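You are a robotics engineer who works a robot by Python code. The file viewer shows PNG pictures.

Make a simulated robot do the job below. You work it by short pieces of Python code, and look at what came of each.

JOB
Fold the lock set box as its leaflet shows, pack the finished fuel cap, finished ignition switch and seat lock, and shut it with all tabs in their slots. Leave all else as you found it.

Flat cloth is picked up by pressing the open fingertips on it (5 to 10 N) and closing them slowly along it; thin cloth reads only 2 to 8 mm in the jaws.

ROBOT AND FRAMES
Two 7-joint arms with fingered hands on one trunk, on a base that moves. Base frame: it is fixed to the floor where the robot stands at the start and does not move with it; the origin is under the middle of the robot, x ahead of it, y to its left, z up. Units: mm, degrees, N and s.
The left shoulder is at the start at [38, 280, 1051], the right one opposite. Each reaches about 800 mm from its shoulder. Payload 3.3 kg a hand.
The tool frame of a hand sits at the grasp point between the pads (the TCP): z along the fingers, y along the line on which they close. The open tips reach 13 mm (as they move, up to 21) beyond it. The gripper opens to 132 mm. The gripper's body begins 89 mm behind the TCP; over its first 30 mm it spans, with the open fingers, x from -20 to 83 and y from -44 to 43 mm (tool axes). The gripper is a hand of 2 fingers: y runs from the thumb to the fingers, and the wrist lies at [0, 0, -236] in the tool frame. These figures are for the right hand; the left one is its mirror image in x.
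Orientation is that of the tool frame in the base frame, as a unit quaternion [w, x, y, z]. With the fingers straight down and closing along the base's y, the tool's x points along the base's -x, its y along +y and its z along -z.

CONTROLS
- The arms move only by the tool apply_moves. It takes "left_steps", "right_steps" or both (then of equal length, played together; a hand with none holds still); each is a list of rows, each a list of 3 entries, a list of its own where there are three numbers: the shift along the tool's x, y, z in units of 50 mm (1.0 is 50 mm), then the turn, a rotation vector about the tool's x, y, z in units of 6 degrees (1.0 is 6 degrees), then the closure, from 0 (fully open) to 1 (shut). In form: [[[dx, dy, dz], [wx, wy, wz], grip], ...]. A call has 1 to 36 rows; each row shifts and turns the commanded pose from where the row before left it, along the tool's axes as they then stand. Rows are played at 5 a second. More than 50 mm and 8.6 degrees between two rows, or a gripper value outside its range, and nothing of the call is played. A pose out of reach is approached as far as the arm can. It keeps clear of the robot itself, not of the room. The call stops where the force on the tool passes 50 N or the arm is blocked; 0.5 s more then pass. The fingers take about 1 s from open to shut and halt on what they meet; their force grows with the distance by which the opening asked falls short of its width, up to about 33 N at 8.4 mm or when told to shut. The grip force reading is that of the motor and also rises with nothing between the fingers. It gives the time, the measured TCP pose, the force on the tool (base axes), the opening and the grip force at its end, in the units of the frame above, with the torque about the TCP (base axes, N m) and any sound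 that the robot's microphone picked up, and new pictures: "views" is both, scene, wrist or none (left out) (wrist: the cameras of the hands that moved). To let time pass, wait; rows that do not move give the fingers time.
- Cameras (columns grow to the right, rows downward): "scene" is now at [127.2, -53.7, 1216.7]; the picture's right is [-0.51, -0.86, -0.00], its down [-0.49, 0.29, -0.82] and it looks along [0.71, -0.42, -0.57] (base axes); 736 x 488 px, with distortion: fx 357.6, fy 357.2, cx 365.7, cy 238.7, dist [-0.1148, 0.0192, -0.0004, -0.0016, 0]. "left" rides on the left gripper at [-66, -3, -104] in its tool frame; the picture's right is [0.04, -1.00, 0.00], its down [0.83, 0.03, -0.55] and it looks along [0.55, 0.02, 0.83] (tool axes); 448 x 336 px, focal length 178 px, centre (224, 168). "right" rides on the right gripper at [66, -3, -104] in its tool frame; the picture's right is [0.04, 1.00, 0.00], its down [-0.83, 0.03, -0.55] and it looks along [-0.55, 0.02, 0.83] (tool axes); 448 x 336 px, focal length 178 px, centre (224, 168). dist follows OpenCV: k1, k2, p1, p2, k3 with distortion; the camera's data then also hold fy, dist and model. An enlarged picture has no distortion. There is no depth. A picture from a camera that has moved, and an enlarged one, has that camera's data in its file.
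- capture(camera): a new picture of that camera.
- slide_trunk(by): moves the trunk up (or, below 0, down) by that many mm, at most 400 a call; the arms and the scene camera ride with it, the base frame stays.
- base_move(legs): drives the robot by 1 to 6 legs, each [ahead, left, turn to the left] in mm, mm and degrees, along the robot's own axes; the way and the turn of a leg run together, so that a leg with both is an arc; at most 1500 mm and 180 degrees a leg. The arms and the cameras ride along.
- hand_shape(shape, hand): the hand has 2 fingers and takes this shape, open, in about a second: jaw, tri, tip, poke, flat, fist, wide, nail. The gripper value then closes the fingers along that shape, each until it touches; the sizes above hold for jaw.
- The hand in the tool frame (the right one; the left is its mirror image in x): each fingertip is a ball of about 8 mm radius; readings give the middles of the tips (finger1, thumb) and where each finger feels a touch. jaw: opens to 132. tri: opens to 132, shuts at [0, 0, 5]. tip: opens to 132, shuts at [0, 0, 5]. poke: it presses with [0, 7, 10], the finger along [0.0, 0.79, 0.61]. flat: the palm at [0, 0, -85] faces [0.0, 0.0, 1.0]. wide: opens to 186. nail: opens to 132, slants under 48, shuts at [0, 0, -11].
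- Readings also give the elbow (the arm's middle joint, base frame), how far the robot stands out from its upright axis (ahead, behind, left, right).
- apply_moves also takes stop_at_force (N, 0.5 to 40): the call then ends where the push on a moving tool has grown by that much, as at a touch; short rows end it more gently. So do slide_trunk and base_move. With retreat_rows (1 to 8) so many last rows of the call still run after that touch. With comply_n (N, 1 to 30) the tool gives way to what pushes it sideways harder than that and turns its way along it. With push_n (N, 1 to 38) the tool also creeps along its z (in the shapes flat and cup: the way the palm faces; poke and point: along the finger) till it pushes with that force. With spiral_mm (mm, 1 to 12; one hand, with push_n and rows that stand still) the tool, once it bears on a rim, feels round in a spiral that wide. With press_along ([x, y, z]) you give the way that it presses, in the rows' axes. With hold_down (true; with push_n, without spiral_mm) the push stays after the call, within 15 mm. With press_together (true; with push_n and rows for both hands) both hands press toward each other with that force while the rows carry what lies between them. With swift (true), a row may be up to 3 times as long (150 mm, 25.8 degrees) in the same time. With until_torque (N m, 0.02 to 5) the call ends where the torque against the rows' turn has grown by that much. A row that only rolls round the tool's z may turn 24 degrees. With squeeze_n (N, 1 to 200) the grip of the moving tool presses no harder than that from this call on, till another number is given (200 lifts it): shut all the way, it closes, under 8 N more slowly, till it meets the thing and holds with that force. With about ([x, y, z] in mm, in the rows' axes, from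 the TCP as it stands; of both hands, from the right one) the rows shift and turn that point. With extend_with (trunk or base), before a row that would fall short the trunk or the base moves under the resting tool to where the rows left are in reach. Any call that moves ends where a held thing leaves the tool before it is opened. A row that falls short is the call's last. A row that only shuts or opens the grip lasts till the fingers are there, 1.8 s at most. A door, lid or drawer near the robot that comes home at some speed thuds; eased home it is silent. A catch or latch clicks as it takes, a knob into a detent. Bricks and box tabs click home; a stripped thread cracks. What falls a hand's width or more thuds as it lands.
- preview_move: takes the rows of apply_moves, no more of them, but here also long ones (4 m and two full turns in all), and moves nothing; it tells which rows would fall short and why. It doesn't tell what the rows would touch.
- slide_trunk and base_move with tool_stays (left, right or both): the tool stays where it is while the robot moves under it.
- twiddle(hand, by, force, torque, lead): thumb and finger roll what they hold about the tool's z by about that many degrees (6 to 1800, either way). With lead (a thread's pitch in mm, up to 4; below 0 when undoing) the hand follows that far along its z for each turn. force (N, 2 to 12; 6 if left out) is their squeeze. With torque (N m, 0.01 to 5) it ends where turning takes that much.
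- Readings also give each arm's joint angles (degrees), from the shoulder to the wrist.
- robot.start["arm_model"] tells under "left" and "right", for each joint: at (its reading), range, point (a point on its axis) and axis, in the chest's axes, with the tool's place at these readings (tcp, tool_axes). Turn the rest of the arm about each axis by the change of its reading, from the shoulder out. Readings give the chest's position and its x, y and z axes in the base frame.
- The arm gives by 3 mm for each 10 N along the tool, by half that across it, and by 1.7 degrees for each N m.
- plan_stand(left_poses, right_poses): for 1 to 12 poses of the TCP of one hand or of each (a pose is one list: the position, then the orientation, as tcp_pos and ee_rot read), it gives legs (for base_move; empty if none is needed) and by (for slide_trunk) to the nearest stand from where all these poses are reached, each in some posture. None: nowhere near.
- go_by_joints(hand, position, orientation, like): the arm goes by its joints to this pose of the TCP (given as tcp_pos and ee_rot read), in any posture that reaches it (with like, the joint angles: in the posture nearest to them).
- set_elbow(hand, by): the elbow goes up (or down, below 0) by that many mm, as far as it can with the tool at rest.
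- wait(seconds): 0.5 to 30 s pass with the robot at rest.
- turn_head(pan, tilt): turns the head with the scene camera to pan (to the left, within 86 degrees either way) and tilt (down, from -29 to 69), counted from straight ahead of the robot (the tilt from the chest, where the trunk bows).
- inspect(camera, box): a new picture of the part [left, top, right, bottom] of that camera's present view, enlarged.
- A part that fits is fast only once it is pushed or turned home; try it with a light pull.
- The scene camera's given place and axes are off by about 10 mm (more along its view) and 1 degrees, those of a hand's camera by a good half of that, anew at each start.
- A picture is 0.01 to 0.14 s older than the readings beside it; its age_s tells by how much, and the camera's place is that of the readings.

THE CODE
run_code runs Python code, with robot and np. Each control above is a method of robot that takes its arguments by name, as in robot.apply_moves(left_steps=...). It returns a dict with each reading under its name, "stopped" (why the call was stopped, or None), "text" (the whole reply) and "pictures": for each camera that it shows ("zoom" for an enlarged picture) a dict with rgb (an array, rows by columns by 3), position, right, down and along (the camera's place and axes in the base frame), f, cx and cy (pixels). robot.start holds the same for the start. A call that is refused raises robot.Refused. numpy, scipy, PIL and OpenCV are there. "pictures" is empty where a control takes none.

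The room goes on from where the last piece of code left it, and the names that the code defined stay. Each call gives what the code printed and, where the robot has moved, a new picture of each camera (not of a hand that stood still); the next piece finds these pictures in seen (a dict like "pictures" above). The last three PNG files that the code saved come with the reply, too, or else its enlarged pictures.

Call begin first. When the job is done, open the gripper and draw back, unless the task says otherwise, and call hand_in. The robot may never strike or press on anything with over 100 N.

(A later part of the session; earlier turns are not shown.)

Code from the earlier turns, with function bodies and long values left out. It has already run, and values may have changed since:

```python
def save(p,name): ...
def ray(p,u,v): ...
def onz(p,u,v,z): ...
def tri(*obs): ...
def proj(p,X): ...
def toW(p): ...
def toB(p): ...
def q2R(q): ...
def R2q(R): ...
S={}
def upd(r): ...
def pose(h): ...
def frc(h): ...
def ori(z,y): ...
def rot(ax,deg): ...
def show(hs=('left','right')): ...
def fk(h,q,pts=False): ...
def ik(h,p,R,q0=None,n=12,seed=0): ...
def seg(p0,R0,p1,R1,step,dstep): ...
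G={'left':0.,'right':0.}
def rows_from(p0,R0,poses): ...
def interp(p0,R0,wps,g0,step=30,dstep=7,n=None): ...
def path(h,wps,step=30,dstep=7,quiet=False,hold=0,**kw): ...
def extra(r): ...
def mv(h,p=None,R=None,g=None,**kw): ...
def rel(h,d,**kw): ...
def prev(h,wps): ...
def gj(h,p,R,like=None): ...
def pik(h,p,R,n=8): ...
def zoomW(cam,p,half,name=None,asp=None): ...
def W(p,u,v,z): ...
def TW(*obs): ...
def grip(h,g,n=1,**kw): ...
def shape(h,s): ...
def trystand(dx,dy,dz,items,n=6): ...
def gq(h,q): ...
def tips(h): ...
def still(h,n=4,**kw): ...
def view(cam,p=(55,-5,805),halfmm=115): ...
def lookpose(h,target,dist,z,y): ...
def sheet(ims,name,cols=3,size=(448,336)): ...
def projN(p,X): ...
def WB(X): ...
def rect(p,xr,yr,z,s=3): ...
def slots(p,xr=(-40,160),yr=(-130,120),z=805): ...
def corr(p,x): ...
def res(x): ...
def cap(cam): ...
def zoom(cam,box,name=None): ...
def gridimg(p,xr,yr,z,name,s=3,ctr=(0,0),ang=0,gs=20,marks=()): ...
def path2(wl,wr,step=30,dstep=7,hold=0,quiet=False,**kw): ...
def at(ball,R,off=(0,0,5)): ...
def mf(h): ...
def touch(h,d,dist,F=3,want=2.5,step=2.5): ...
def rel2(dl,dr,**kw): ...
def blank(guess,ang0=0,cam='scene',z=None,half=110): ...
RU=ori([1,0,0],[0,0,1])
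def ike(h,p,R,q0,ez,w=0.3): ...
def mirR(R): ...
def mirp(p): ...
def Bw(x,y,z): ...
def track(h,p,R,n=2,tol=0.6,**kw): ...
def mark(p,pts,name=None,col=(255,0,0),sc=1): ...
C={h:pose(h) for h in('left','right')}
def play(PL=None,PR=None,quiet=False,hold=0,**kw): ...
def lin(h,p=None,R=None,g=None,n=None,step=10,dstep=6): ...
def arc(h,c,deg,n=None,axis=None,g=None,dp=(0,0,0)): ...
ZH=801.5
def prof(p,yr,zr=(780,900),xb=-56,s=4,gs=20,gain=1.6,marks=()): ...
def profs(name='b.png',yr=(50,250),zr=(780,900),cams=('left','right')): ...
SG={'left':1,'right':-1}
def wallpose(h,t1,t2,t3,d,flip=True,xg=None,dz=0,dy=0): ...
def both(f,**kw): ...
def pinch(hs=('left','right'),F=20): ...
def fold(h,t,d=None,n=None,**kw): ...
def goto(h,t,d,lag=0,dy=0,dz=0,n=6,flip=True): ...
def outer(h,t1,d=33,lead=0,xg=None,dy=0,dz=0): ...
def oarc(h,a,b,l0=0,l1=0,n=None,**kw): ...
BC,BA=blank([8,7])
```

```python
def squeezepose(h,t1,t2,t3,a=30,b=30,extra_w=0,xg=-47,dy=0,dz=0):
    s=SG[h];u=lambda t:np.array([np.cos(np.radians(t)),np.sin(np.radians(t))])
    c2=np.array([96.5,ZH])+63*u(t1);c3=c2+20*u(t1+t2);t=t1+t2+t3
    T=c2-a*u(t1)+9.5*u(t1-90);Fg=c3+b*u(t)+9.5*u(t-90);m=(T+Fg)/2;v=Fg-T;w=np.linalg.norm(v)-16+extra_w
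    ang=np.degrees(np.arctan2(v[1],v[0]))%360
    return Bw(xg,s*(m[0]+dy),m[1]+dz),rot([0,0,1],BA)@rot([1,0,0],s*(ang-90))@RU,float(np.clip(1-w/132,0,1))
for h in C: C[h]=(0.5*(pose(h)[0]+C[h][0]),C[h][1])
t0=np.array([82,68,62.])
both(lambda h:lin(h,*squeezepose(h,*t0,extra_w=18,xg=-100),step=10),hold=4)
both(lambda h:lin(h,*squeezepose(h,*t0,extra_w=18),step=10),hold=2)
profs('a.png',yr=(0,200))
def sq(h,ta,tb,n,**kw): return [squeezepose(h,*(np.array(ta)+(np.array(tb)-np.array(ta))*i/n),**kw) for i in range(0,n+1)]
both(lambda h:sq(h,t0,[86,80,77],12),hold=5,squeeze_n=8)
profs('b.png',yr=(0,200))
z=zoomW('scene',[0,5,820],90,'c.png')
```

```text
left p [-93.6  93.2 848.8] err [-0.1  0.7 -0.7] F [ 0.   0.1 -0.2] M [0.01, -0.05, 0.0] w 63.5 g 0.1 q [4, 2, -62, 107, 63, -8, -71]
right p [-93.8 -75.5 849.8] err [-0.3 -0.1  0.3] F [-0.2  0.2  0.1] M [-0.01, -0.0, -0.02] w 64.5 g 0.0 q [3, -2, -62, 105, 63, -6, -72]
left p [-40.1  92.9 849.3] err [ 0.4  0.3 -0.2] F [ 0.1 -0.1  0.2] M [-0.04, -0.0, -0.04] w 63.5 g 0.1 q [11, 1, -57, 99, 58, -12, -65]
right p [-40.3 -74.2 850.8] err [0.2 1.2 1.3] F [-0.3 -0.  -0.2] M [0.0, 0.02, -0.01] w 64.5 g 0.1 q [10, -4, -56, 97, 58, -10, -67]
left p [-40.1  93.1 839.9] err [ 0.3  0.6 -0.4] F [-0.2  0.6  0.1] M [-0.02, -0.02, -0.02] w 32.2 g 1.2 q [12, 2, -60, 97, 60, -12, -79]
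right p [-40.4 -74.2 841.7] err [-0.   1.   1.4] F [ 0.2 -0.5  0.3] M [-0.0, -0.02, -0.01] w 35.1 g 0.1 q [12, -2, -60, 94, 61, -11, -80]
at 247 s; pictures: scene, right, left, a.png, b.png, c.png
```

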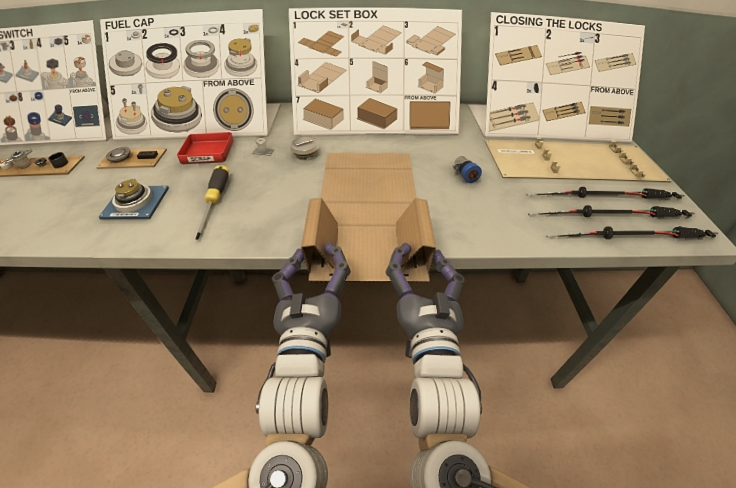

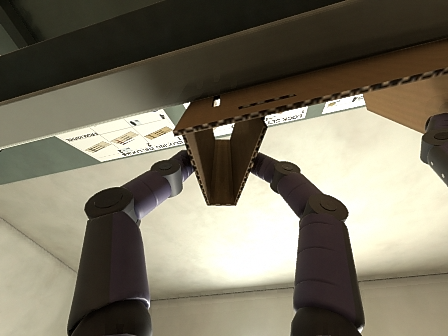

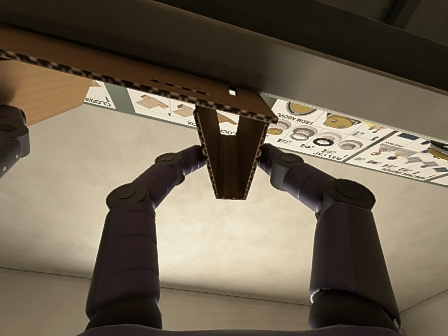

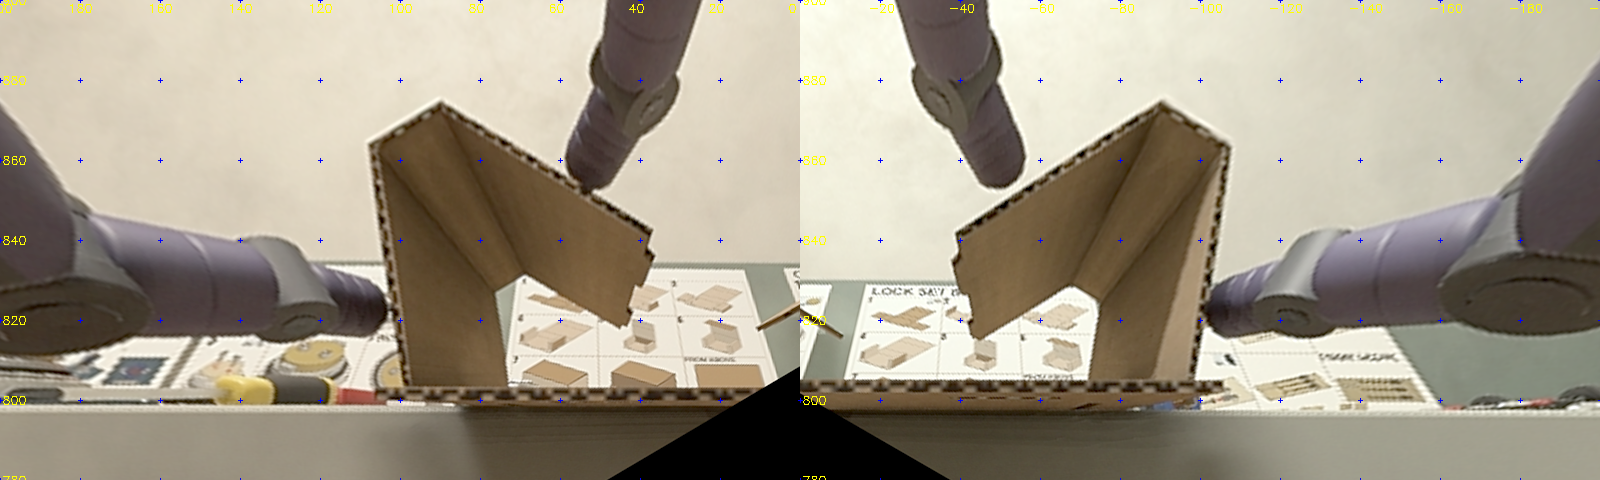

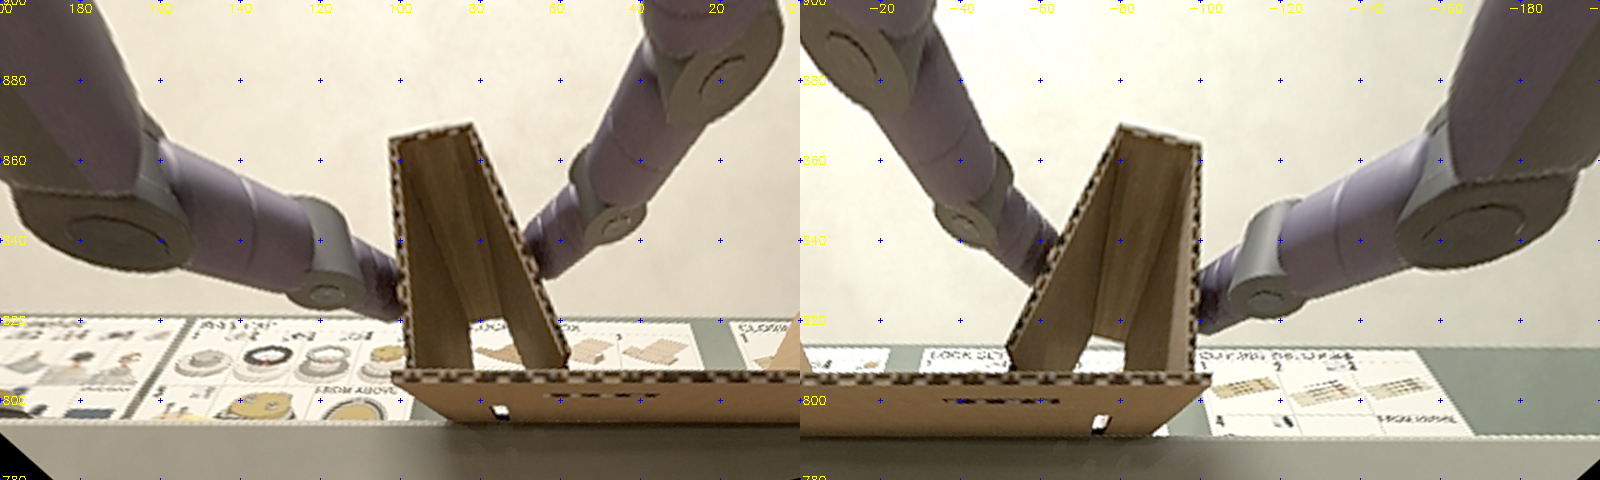

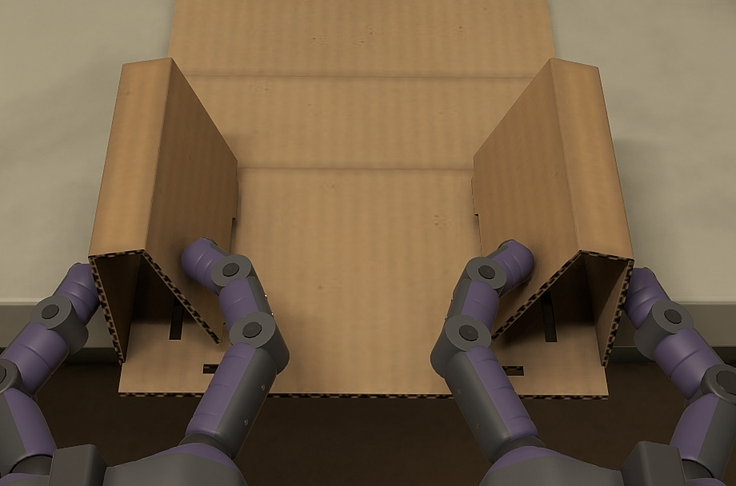

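```python
r=both(lambda h:sq(h,[86,80,77],[90,89,88],14),hold=6,squeeze_n=8)
print(r['text'])
profs('b.png',yr=(0,200))
z=zoomW('scene',[0,5,820],90,'c.png')
```

```text
left p [-39.9  94.2 834.4] err [ 0.6 -0.1 -0.5] F [0.2 1.4 1.4] M [-0.02, -0.01, 0.02] w 24.8 g 0.5 q [14, 3, -62, 96, 63, -13, -90]
right p [-41.2 -76.2 836.2] err [-0.7  0.9  1.3] F [ 0.1 -0.8 -0. ] M [0.01, 0.0, 0.02] w 24.2 g 0.1 q [13, -1, -62, 93, 63, -11, -92]
time_s: 252.1
left_tcp_pos: [507.2, -253.1, 834.4]
left_ee_rot: [0.121, 0.7, -0.098, 0.697]
left_force: [0.3, 0.1, 1.5]
left_mean force: [0.61, 1.25, 1.41]
left_moment: [-0.02, 0.0, 0.02]
left_width: 24.8
left_grip_force: 0.5
left_shape: jaw
left_fingertips: [[-0.1, 20.8, 5.3], [-0.3, -21.0, 4.8]]
left_touch: [[-0.8, 13.0, 5.3], [-0.2, -13.6, 5.7]]
left_joint angles: [13.6, 3.1, -62.4, 95.7, 62.7, -12.8, -90.1]
left_elbow: [177.2, 37.6, 824.2]
right_tcp_pos: [453.3, -414.8, 836.2]
right_ee_rot: [0.701, 0.121, 0.695, -0.101]
right_force: [0.2, -0.1, 0.4]
right_mean force: [-0.18, -0.82, -0.03]
right_moment: [0.01, 0.0, 0.02]
right_width: 24.2
right_grip_force: 0.1
right_shape: jaw
right_fingertips: [[0.0, 19.5, 4.9], [0.0, -21.5, 5.7]]
right_touch: [[0.8, 12.6, 4.6], [0.1, -13.8, 5.2]]
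right_joint angles: [13.2, -1.0, -61.9, 92.6, 62.8, -10.8, -91.7]
right_elbow: [19.5, -455.8, 822.6]
left joints allow a turn about the tool's z of: [90.0, -130.0]
right joints allow a turn about the tool's z of: [80.0, -90.0]
trunk travel left (down, up): [-389.0, 372.0]
robot x, y, heading: [0.7, -188.4, -17.8]
stands out: [516.0, 302.0, 345.0, 341.0]
chest position: [17.2, -194.5, 1106.3]
chest axes: [[0.9505, -0.305, -0.0594], [0.3055, 0.9522, -0.0001], [0.0566, -0.018, 0.9982]]
head pan, tilt: [0.0, 45.1]
at 252 s; pictures: scene, right, left, b.png, c.png
```

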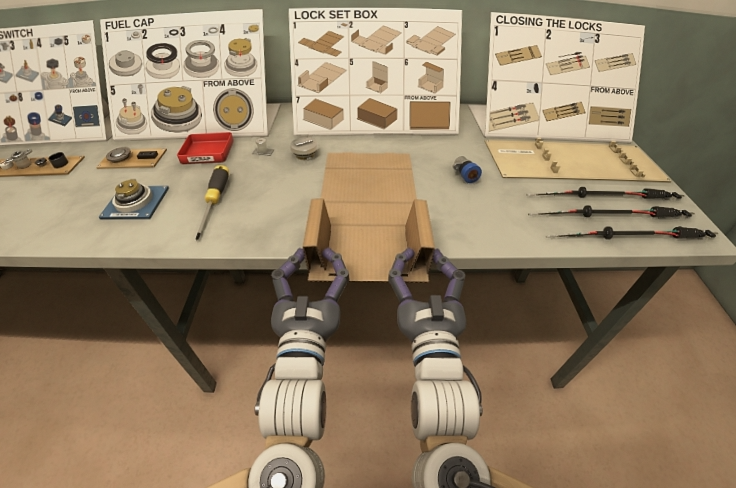

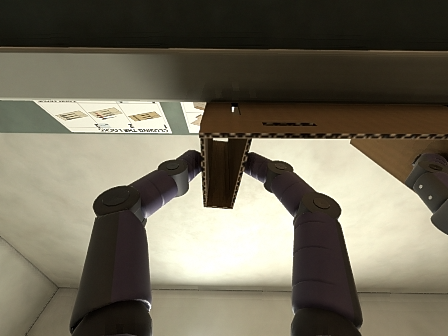

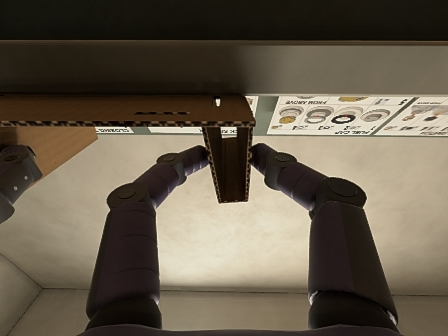

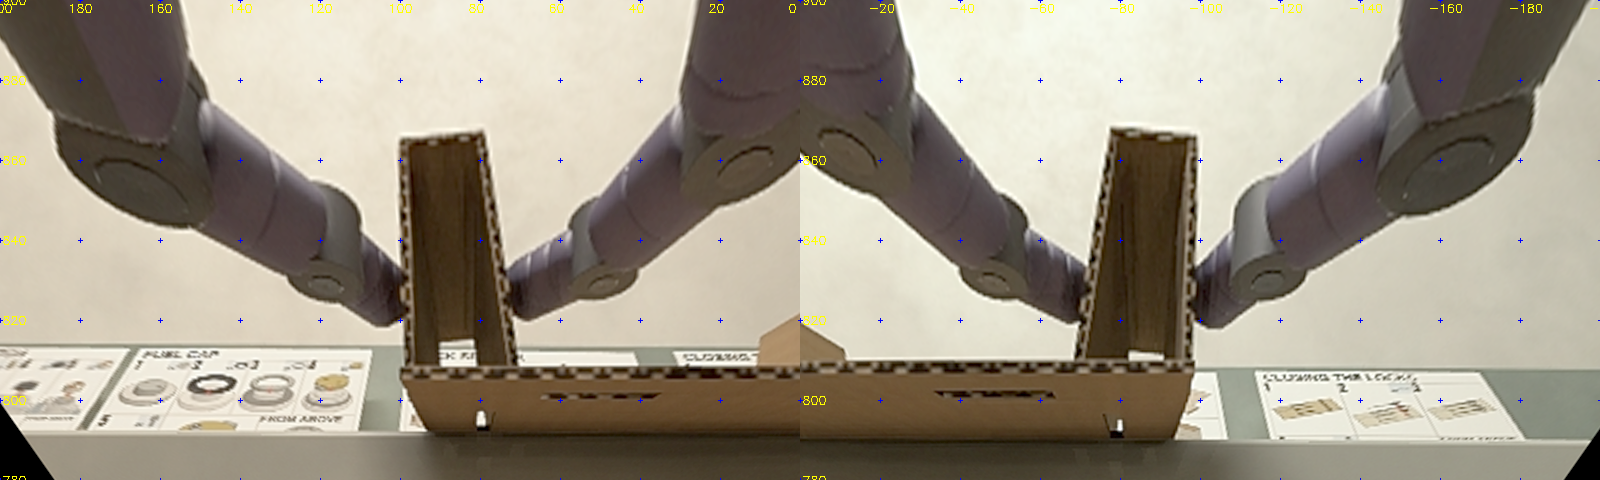

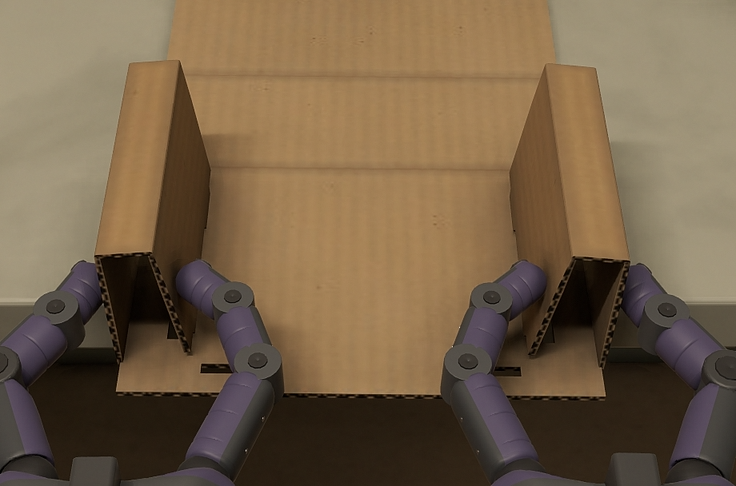

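```python
print(G)
r=both(lambda h:lin(h,g=1-19.8/132,n=1),hold=8,squeeze_n=8)
print(S['left_fingertips'],S['right_fingertips'])
profs('b.png',yr=(0,200))
z=zoomW('scene',[0,5,820],90,'c.png')
```

```text
{'left': 0.8139112120709777, 'right': 0.8139112120709777}
left p [-39.7  94.4 834.4] err [ 0.7  0.  -0.5] F [-0.   1.5  0.1] M [-0.01, 0.03, -0.02] w 23.8 g 4.1 q [14, 3, -62, 96, 63, -13, -90]
right p [-41.2 -76.4 836.2] err [-0.8  0.8  1.3] F [-0.1 -1.3 -0. ] M [-0.04, -0.05, 0.0] w 22.2 g 3.8 q [13, -1, -62, 93, 63, -11, -92]
[[0.4, 16.5, 4.4], [0.0, -18.8, 3.8]] [[-0.7, 17.6, 5.3], [-0.1, -19.6, 5.5]]
at 254 s; pictures: scene, left, b.png, c.png
```

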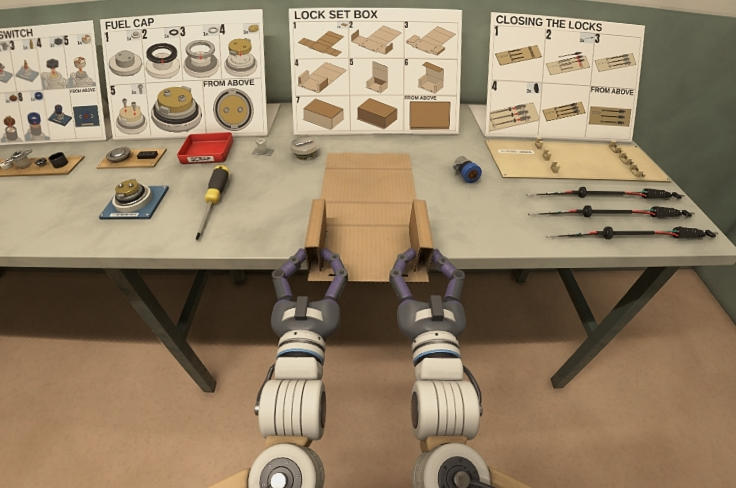

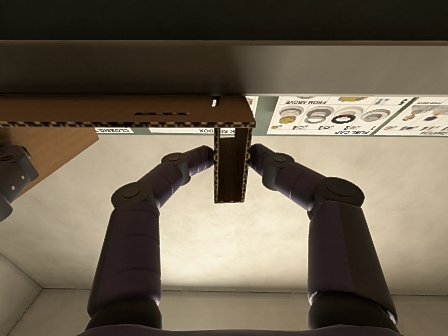

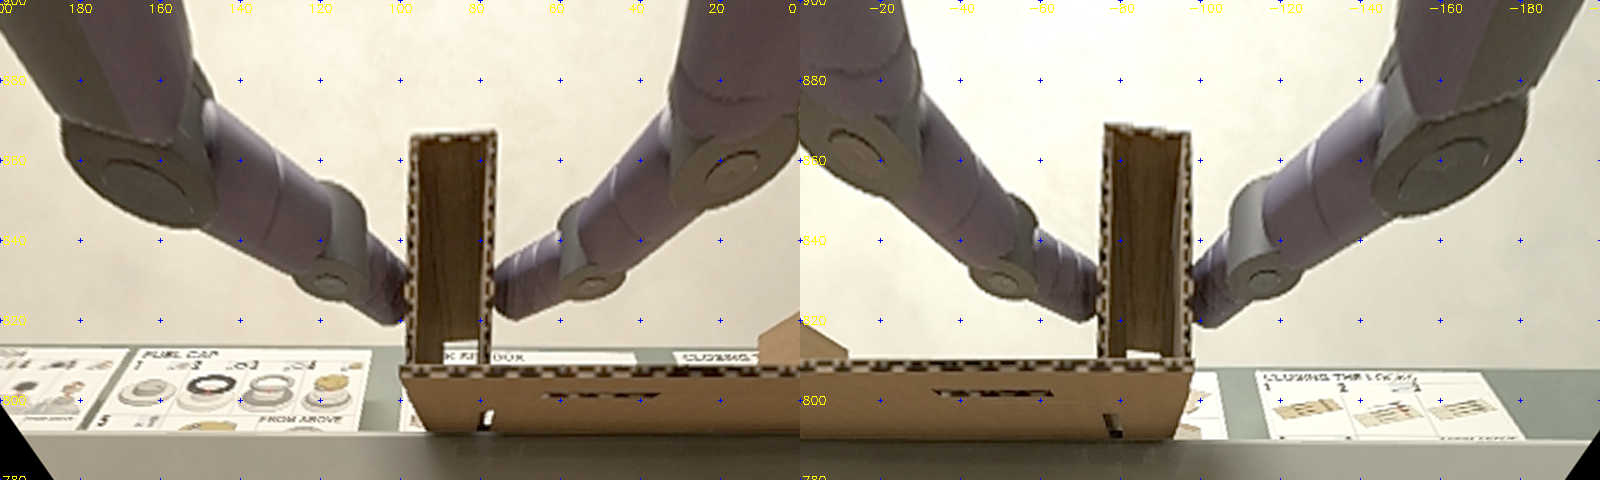

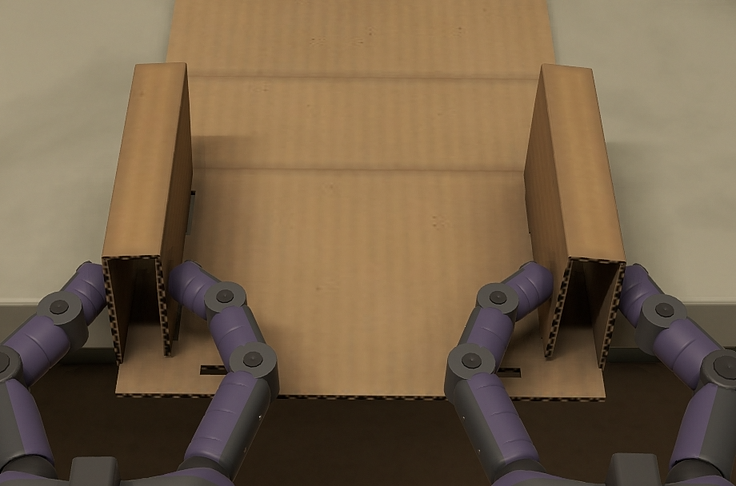

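```python
r=both(lambda h:arc(h,C[h][0],SG[h]*10,n=8,dp=(0,0,-1.5)),hold=5)
print(S['left_fingertips'],S['right_fingertips'])
profs('b.png',yr=(0,200))
z=zoomW('scene',[0,5,820],90,'c.png')
```

```text
> heard: click, click
left p [-40.7  94.6 833.4] err [-0.3  0.3 -0. ] F [-0.2  0.9  0.2] M [-0.06, -0.02, 0.0] w 22.0 g 3.2 q [14, 4, -64, 95, 64, -13, -99]
right p [-41.  -76.2 833.6] err [-0.5  0.9  0.2] F [-0.1 -1.2  0. ] M [0.05, -0.02, 0.01] w 22.6 g 4.1 q [14, 0, -63, 93, 64, -12, -101]
[[0.4, 16.5, 5.8], [0.3, -18.0, 3.9]] [[-0.7, 17.5, 5.3], [0.3, -19.1, 4.7]]
at 257 s; pictures: scene, right, left, b.png, c.png
```

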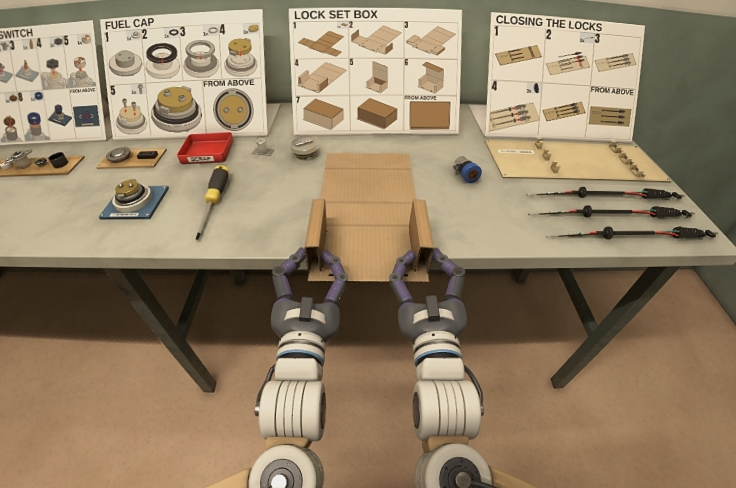

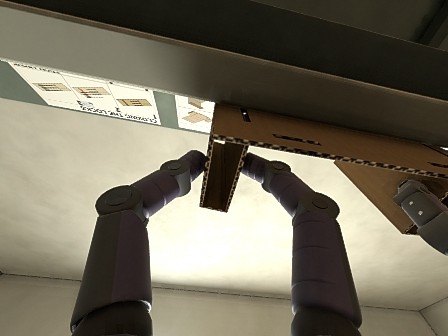

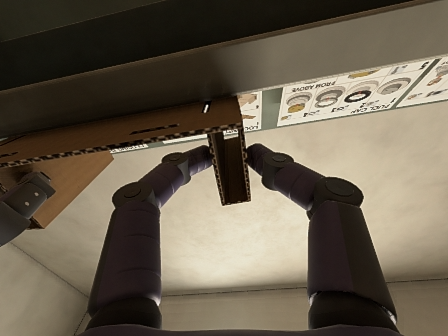

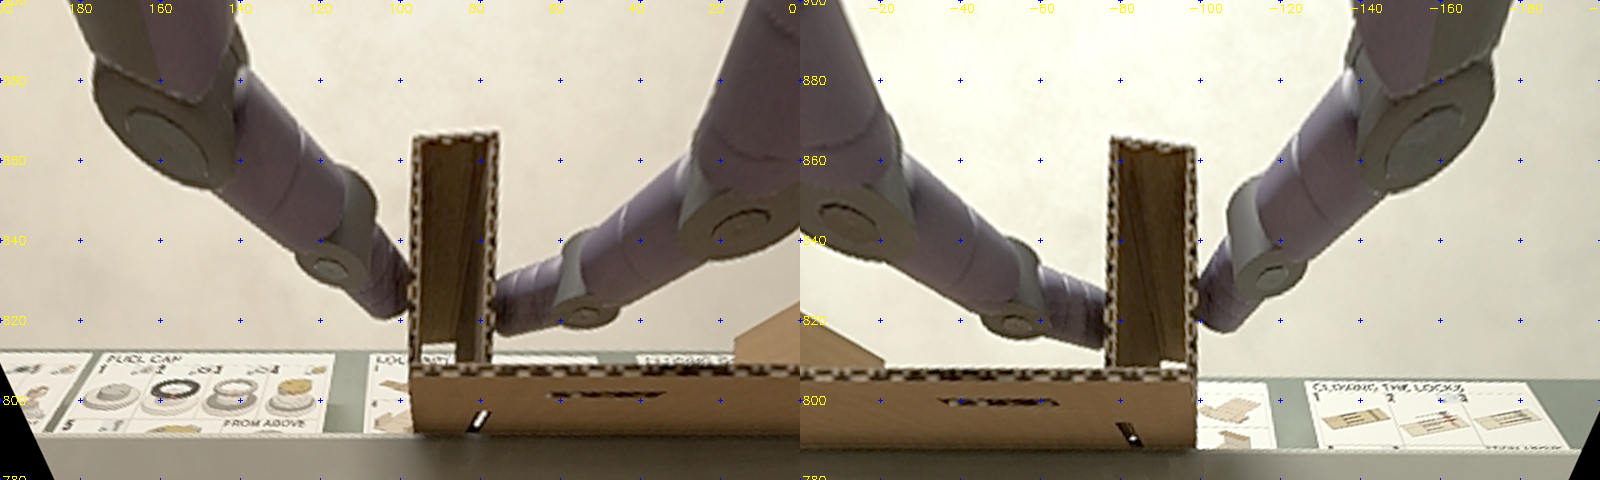

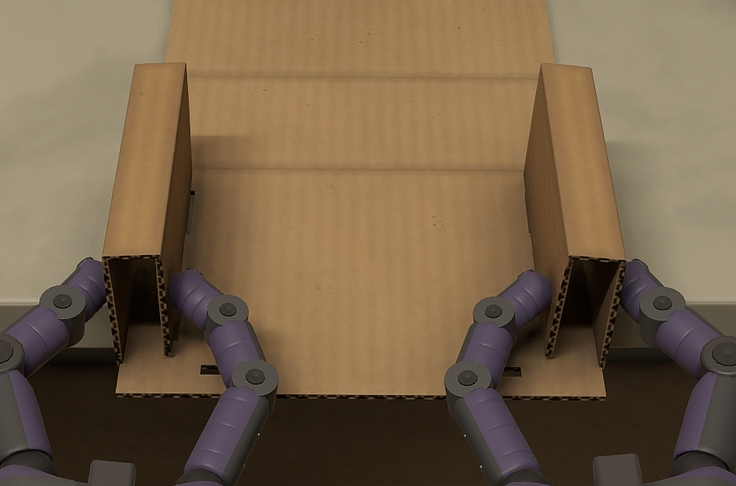

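```python
ims=[zoomW(h,Bw(-35,SG[h]*77,800),45) for h in('left','right')]
def bright(p,g=2.0): return (255*(np.asarray(p['rgb'])/255.)**(1/g)).astype(np.uint8)
sheet([bright(i) for i in ims],'a.png',2,(896,672))
ims=[zoomW('scene',Bw(0,SG[h]*77,810),45) for h in('left','right')]
sheet([bright(i,1.5) for i in ims],'b.png',2,(736,488))
```

```text
at 257 s; pictures: a.png, b.png
```

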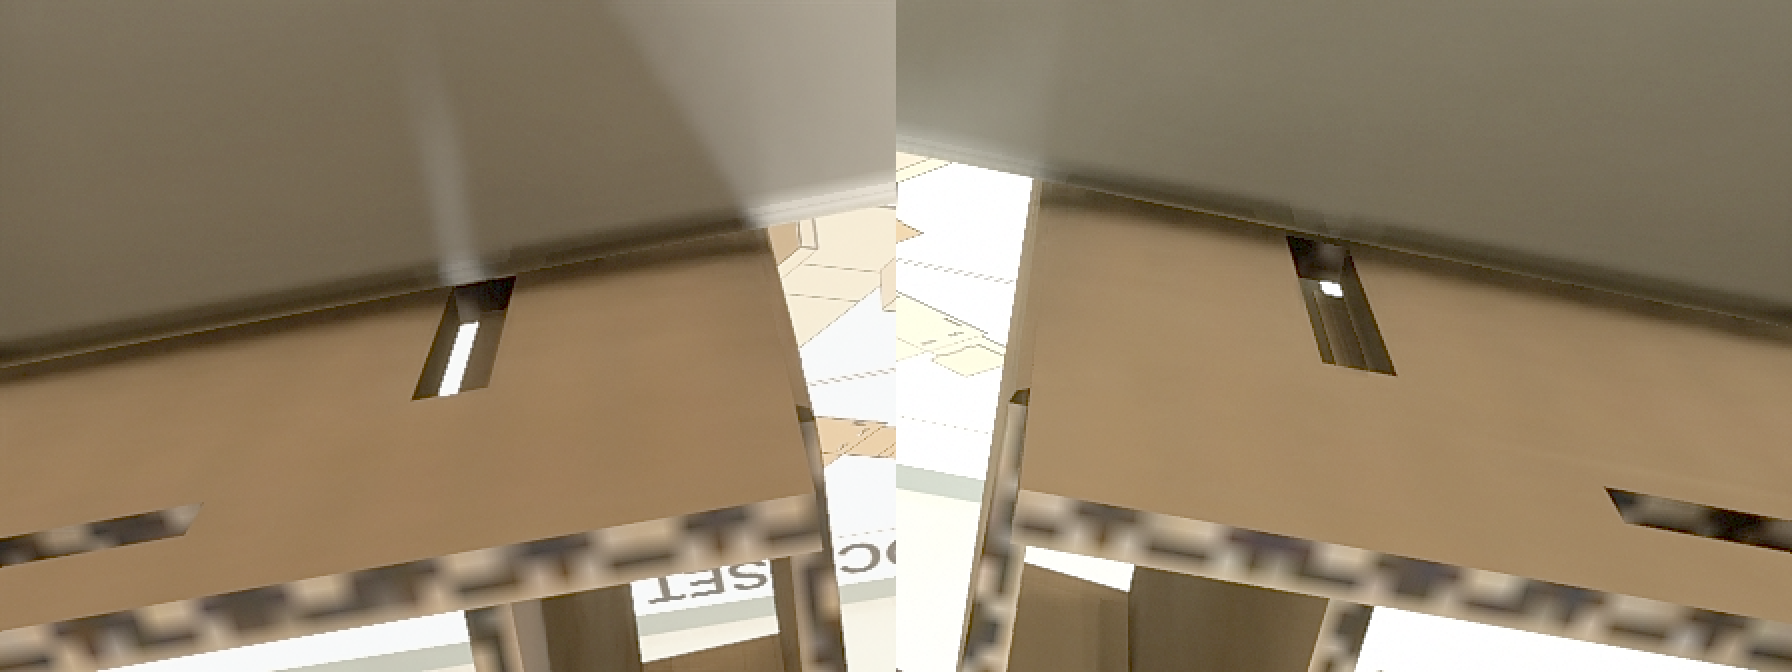

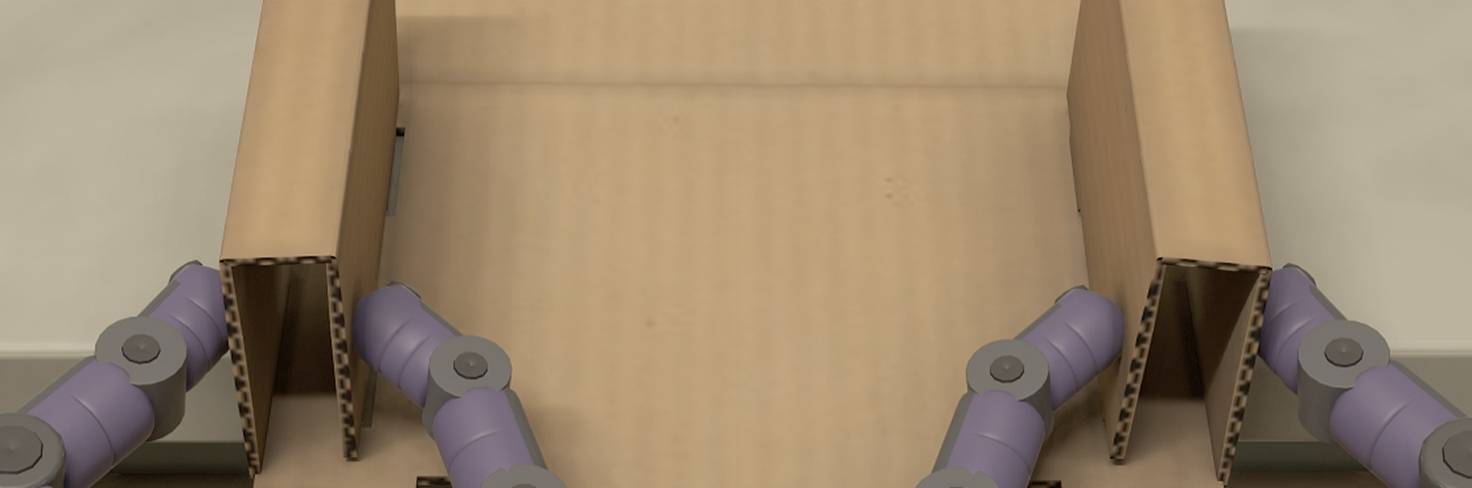

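```python
r=play(lin('left',g=1-23/132,n=1),hold=8)
print(S['left_fingertips'])
def slotlook():
    ims=[zoomW(h,Bw(-35,SG[h]*77,800),45) for h in('left','right')]
    ims+=[zoomW('scene',Bw(0,SG[h]*77,810),45) for h in('left','right')]
    sheet([bright(i,1.7) for i in ims],'a.png',2,(736,500))
slotlook()
```

```text
left p [-40.8  94.7 832.9] err [-0.3  0.4 -0.5] F [0.1 0.9 0. ] M [0.0, 0.0, -0.01] w 22.8 g 0.0 q [14, 4, -64, 95, 64, -13, -99]
[[0.8, 18.4, 4.8], [-0.4, -19.2, 4.3]]
at 259 s; pictures: scene, a.png
```

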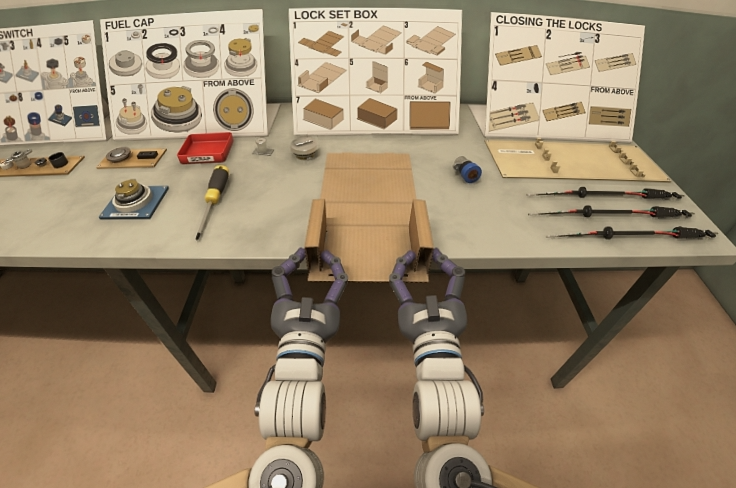

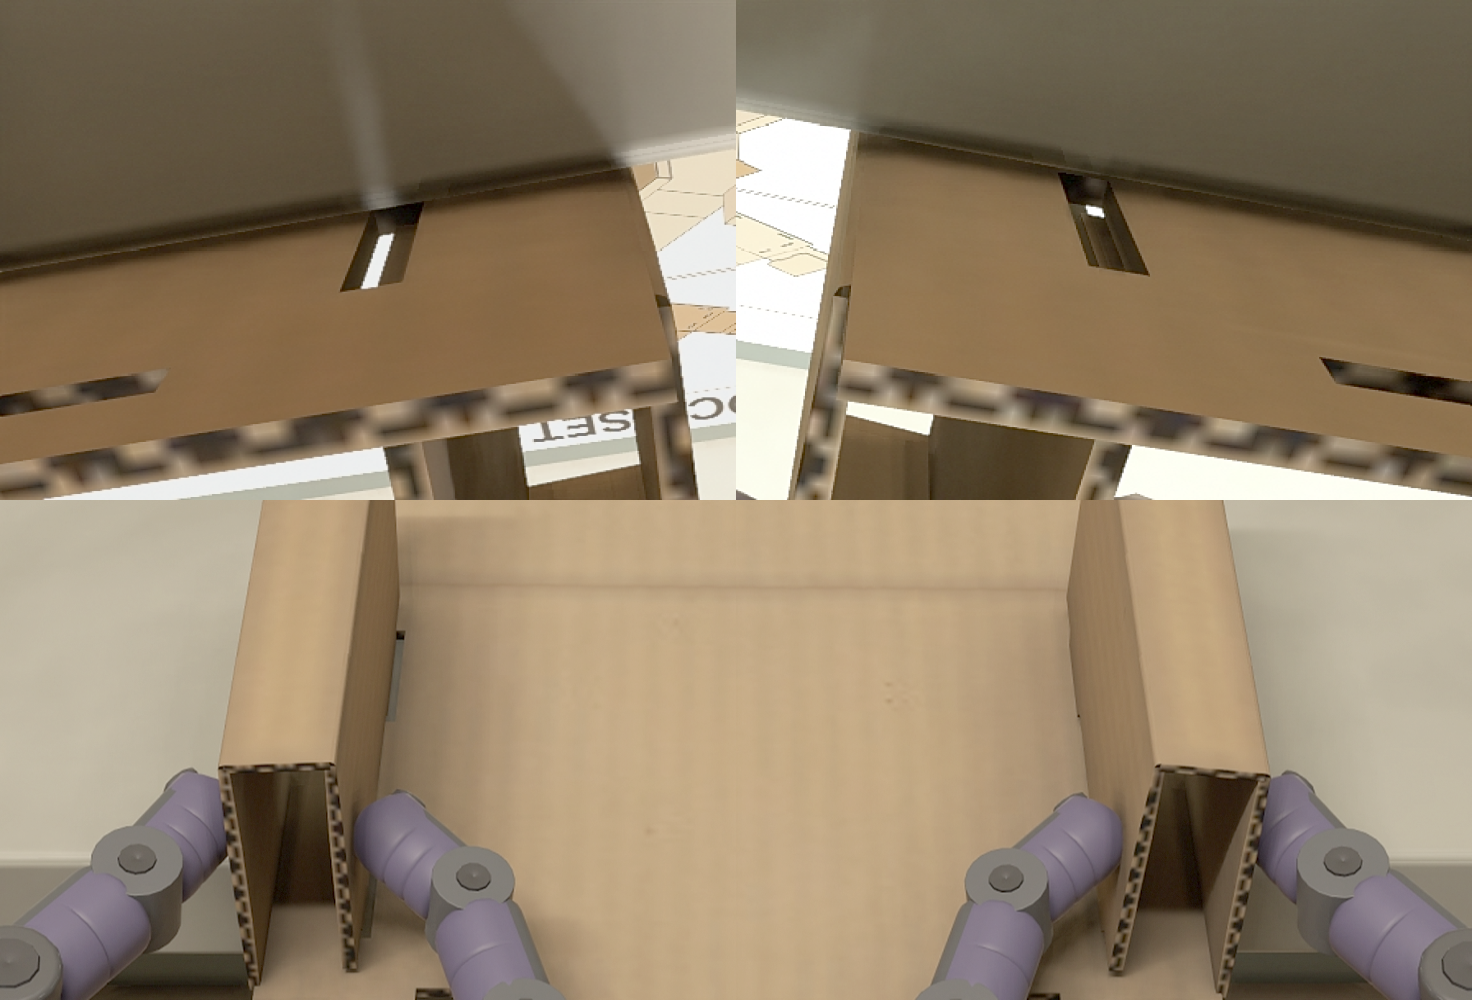

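```python
r=play(lin('left',g=1-26.2/132,n=1),hold=8)
print(S['left_fingertips'],S.get('left_touch'))
slotlook()
```

```text
left p [-40.9  94.6 832.9] err [-0.5  0.3 -0.5] F [-0.   0.2 -0. ] M [-0.01, 0.01, 0.02] w 25.9 g 0.1 q [14, 4, -64, 95, 64, -13, -99]
[[0.4, 19.8, 3.6], [0.0, -21.6, 5.2]] [[-0.9, 11.2, 5.0], [1.3, -11.4, 3.5]]
at 261 s; pictures: scene, a.png
```

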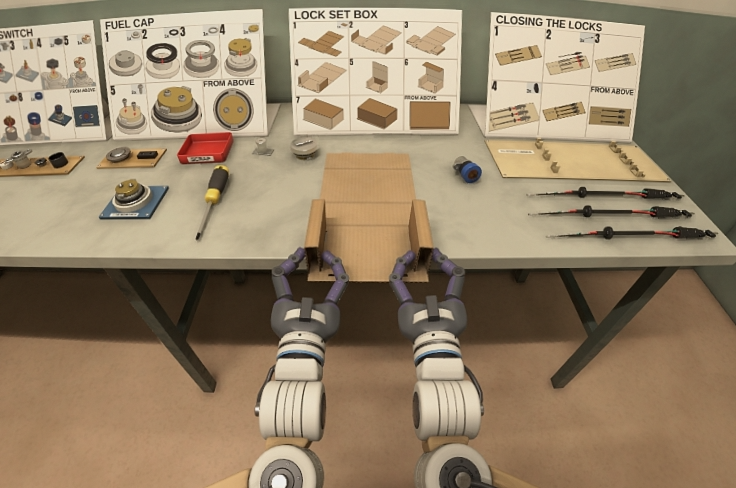

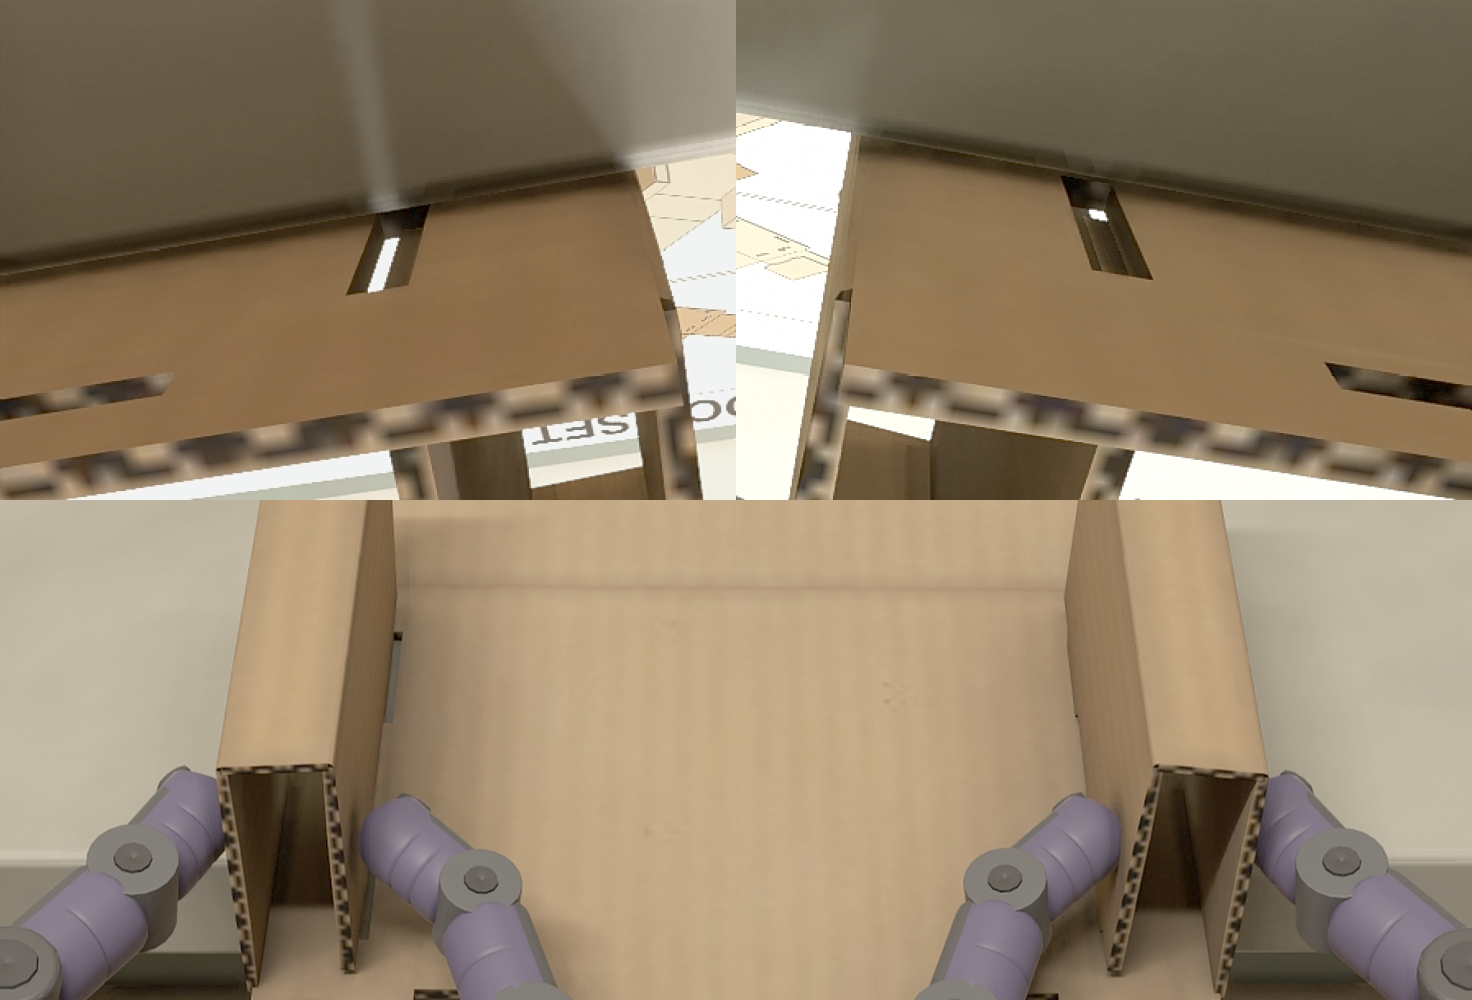

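```python
both(lambda h:lin(h,g=1-34/132,n=1),hold=8)
both(lambda h:lin(h,g=1-50/132,n=1),hold=8)
slotlook()
both(lambda h:lin(h,Bw(-105,SG[h]*82,838),rot([1,0,0],SG[h]*90)@RU,step=8),hold=3)
profs('b.png',yr=(0,200))
z=zoomW('scene',[0,5,820],75,'c.png')
```

```text
left p [-40.8  94.6 832.9] err [-0.4  0.3 -0.5] F [0.  0.1 0.1] M [-0.0, 0.01, -0.02] w 34.1 g 0.1 q [14, 4, -64, 95, 64, -13, -99]
right p [-41.1 -75.8 833.2] err [-0.7  1.3 -0.2] F [0.2 0.1 0.1] M [0.0, 0.0, 0.01] w 33.7 g 0.0 q [14, 0, -63, 92, 64, -12, -101]
left p [-40.8  94.6 832.9] err [-0.4  0.3 -0.5] F [0.1 0.1 0. ] M [0.01, 0.01, 0.0] w 49.1 g 0.0 q [14, 4, -64, 95, 64, -13, -99]
right p [-41.1 -75.8 833.2] err [-0.7  1.3 -0.2] F [-0.1  0.1  0.1] M [-0.04, -0.04, -0.01] w 50.4 g 0.1 q [14, 0, -63, 92, 64, -12, -101]
left p [-96.8  90.6 838.3] err [1.6 0.  0.3] F [-0.   0.2  0.2] M [-0.02, 0.04, 0.03] w 49.1 g 0.1 q [6, 4, -68, 104, 68, -8, -99]
right p [-97.7 -74.6 837.2] err [ 0.7 -1.1 -0.8] F [-0.1  0.1  0.1] M [0.02, -0.05, 0.01] w 50.4 g 0.0 q [6, 0, -67, 102, 68, -7, -101]
at 268 s; pictures: scene, right, left, a.png, b.png, c.png
```

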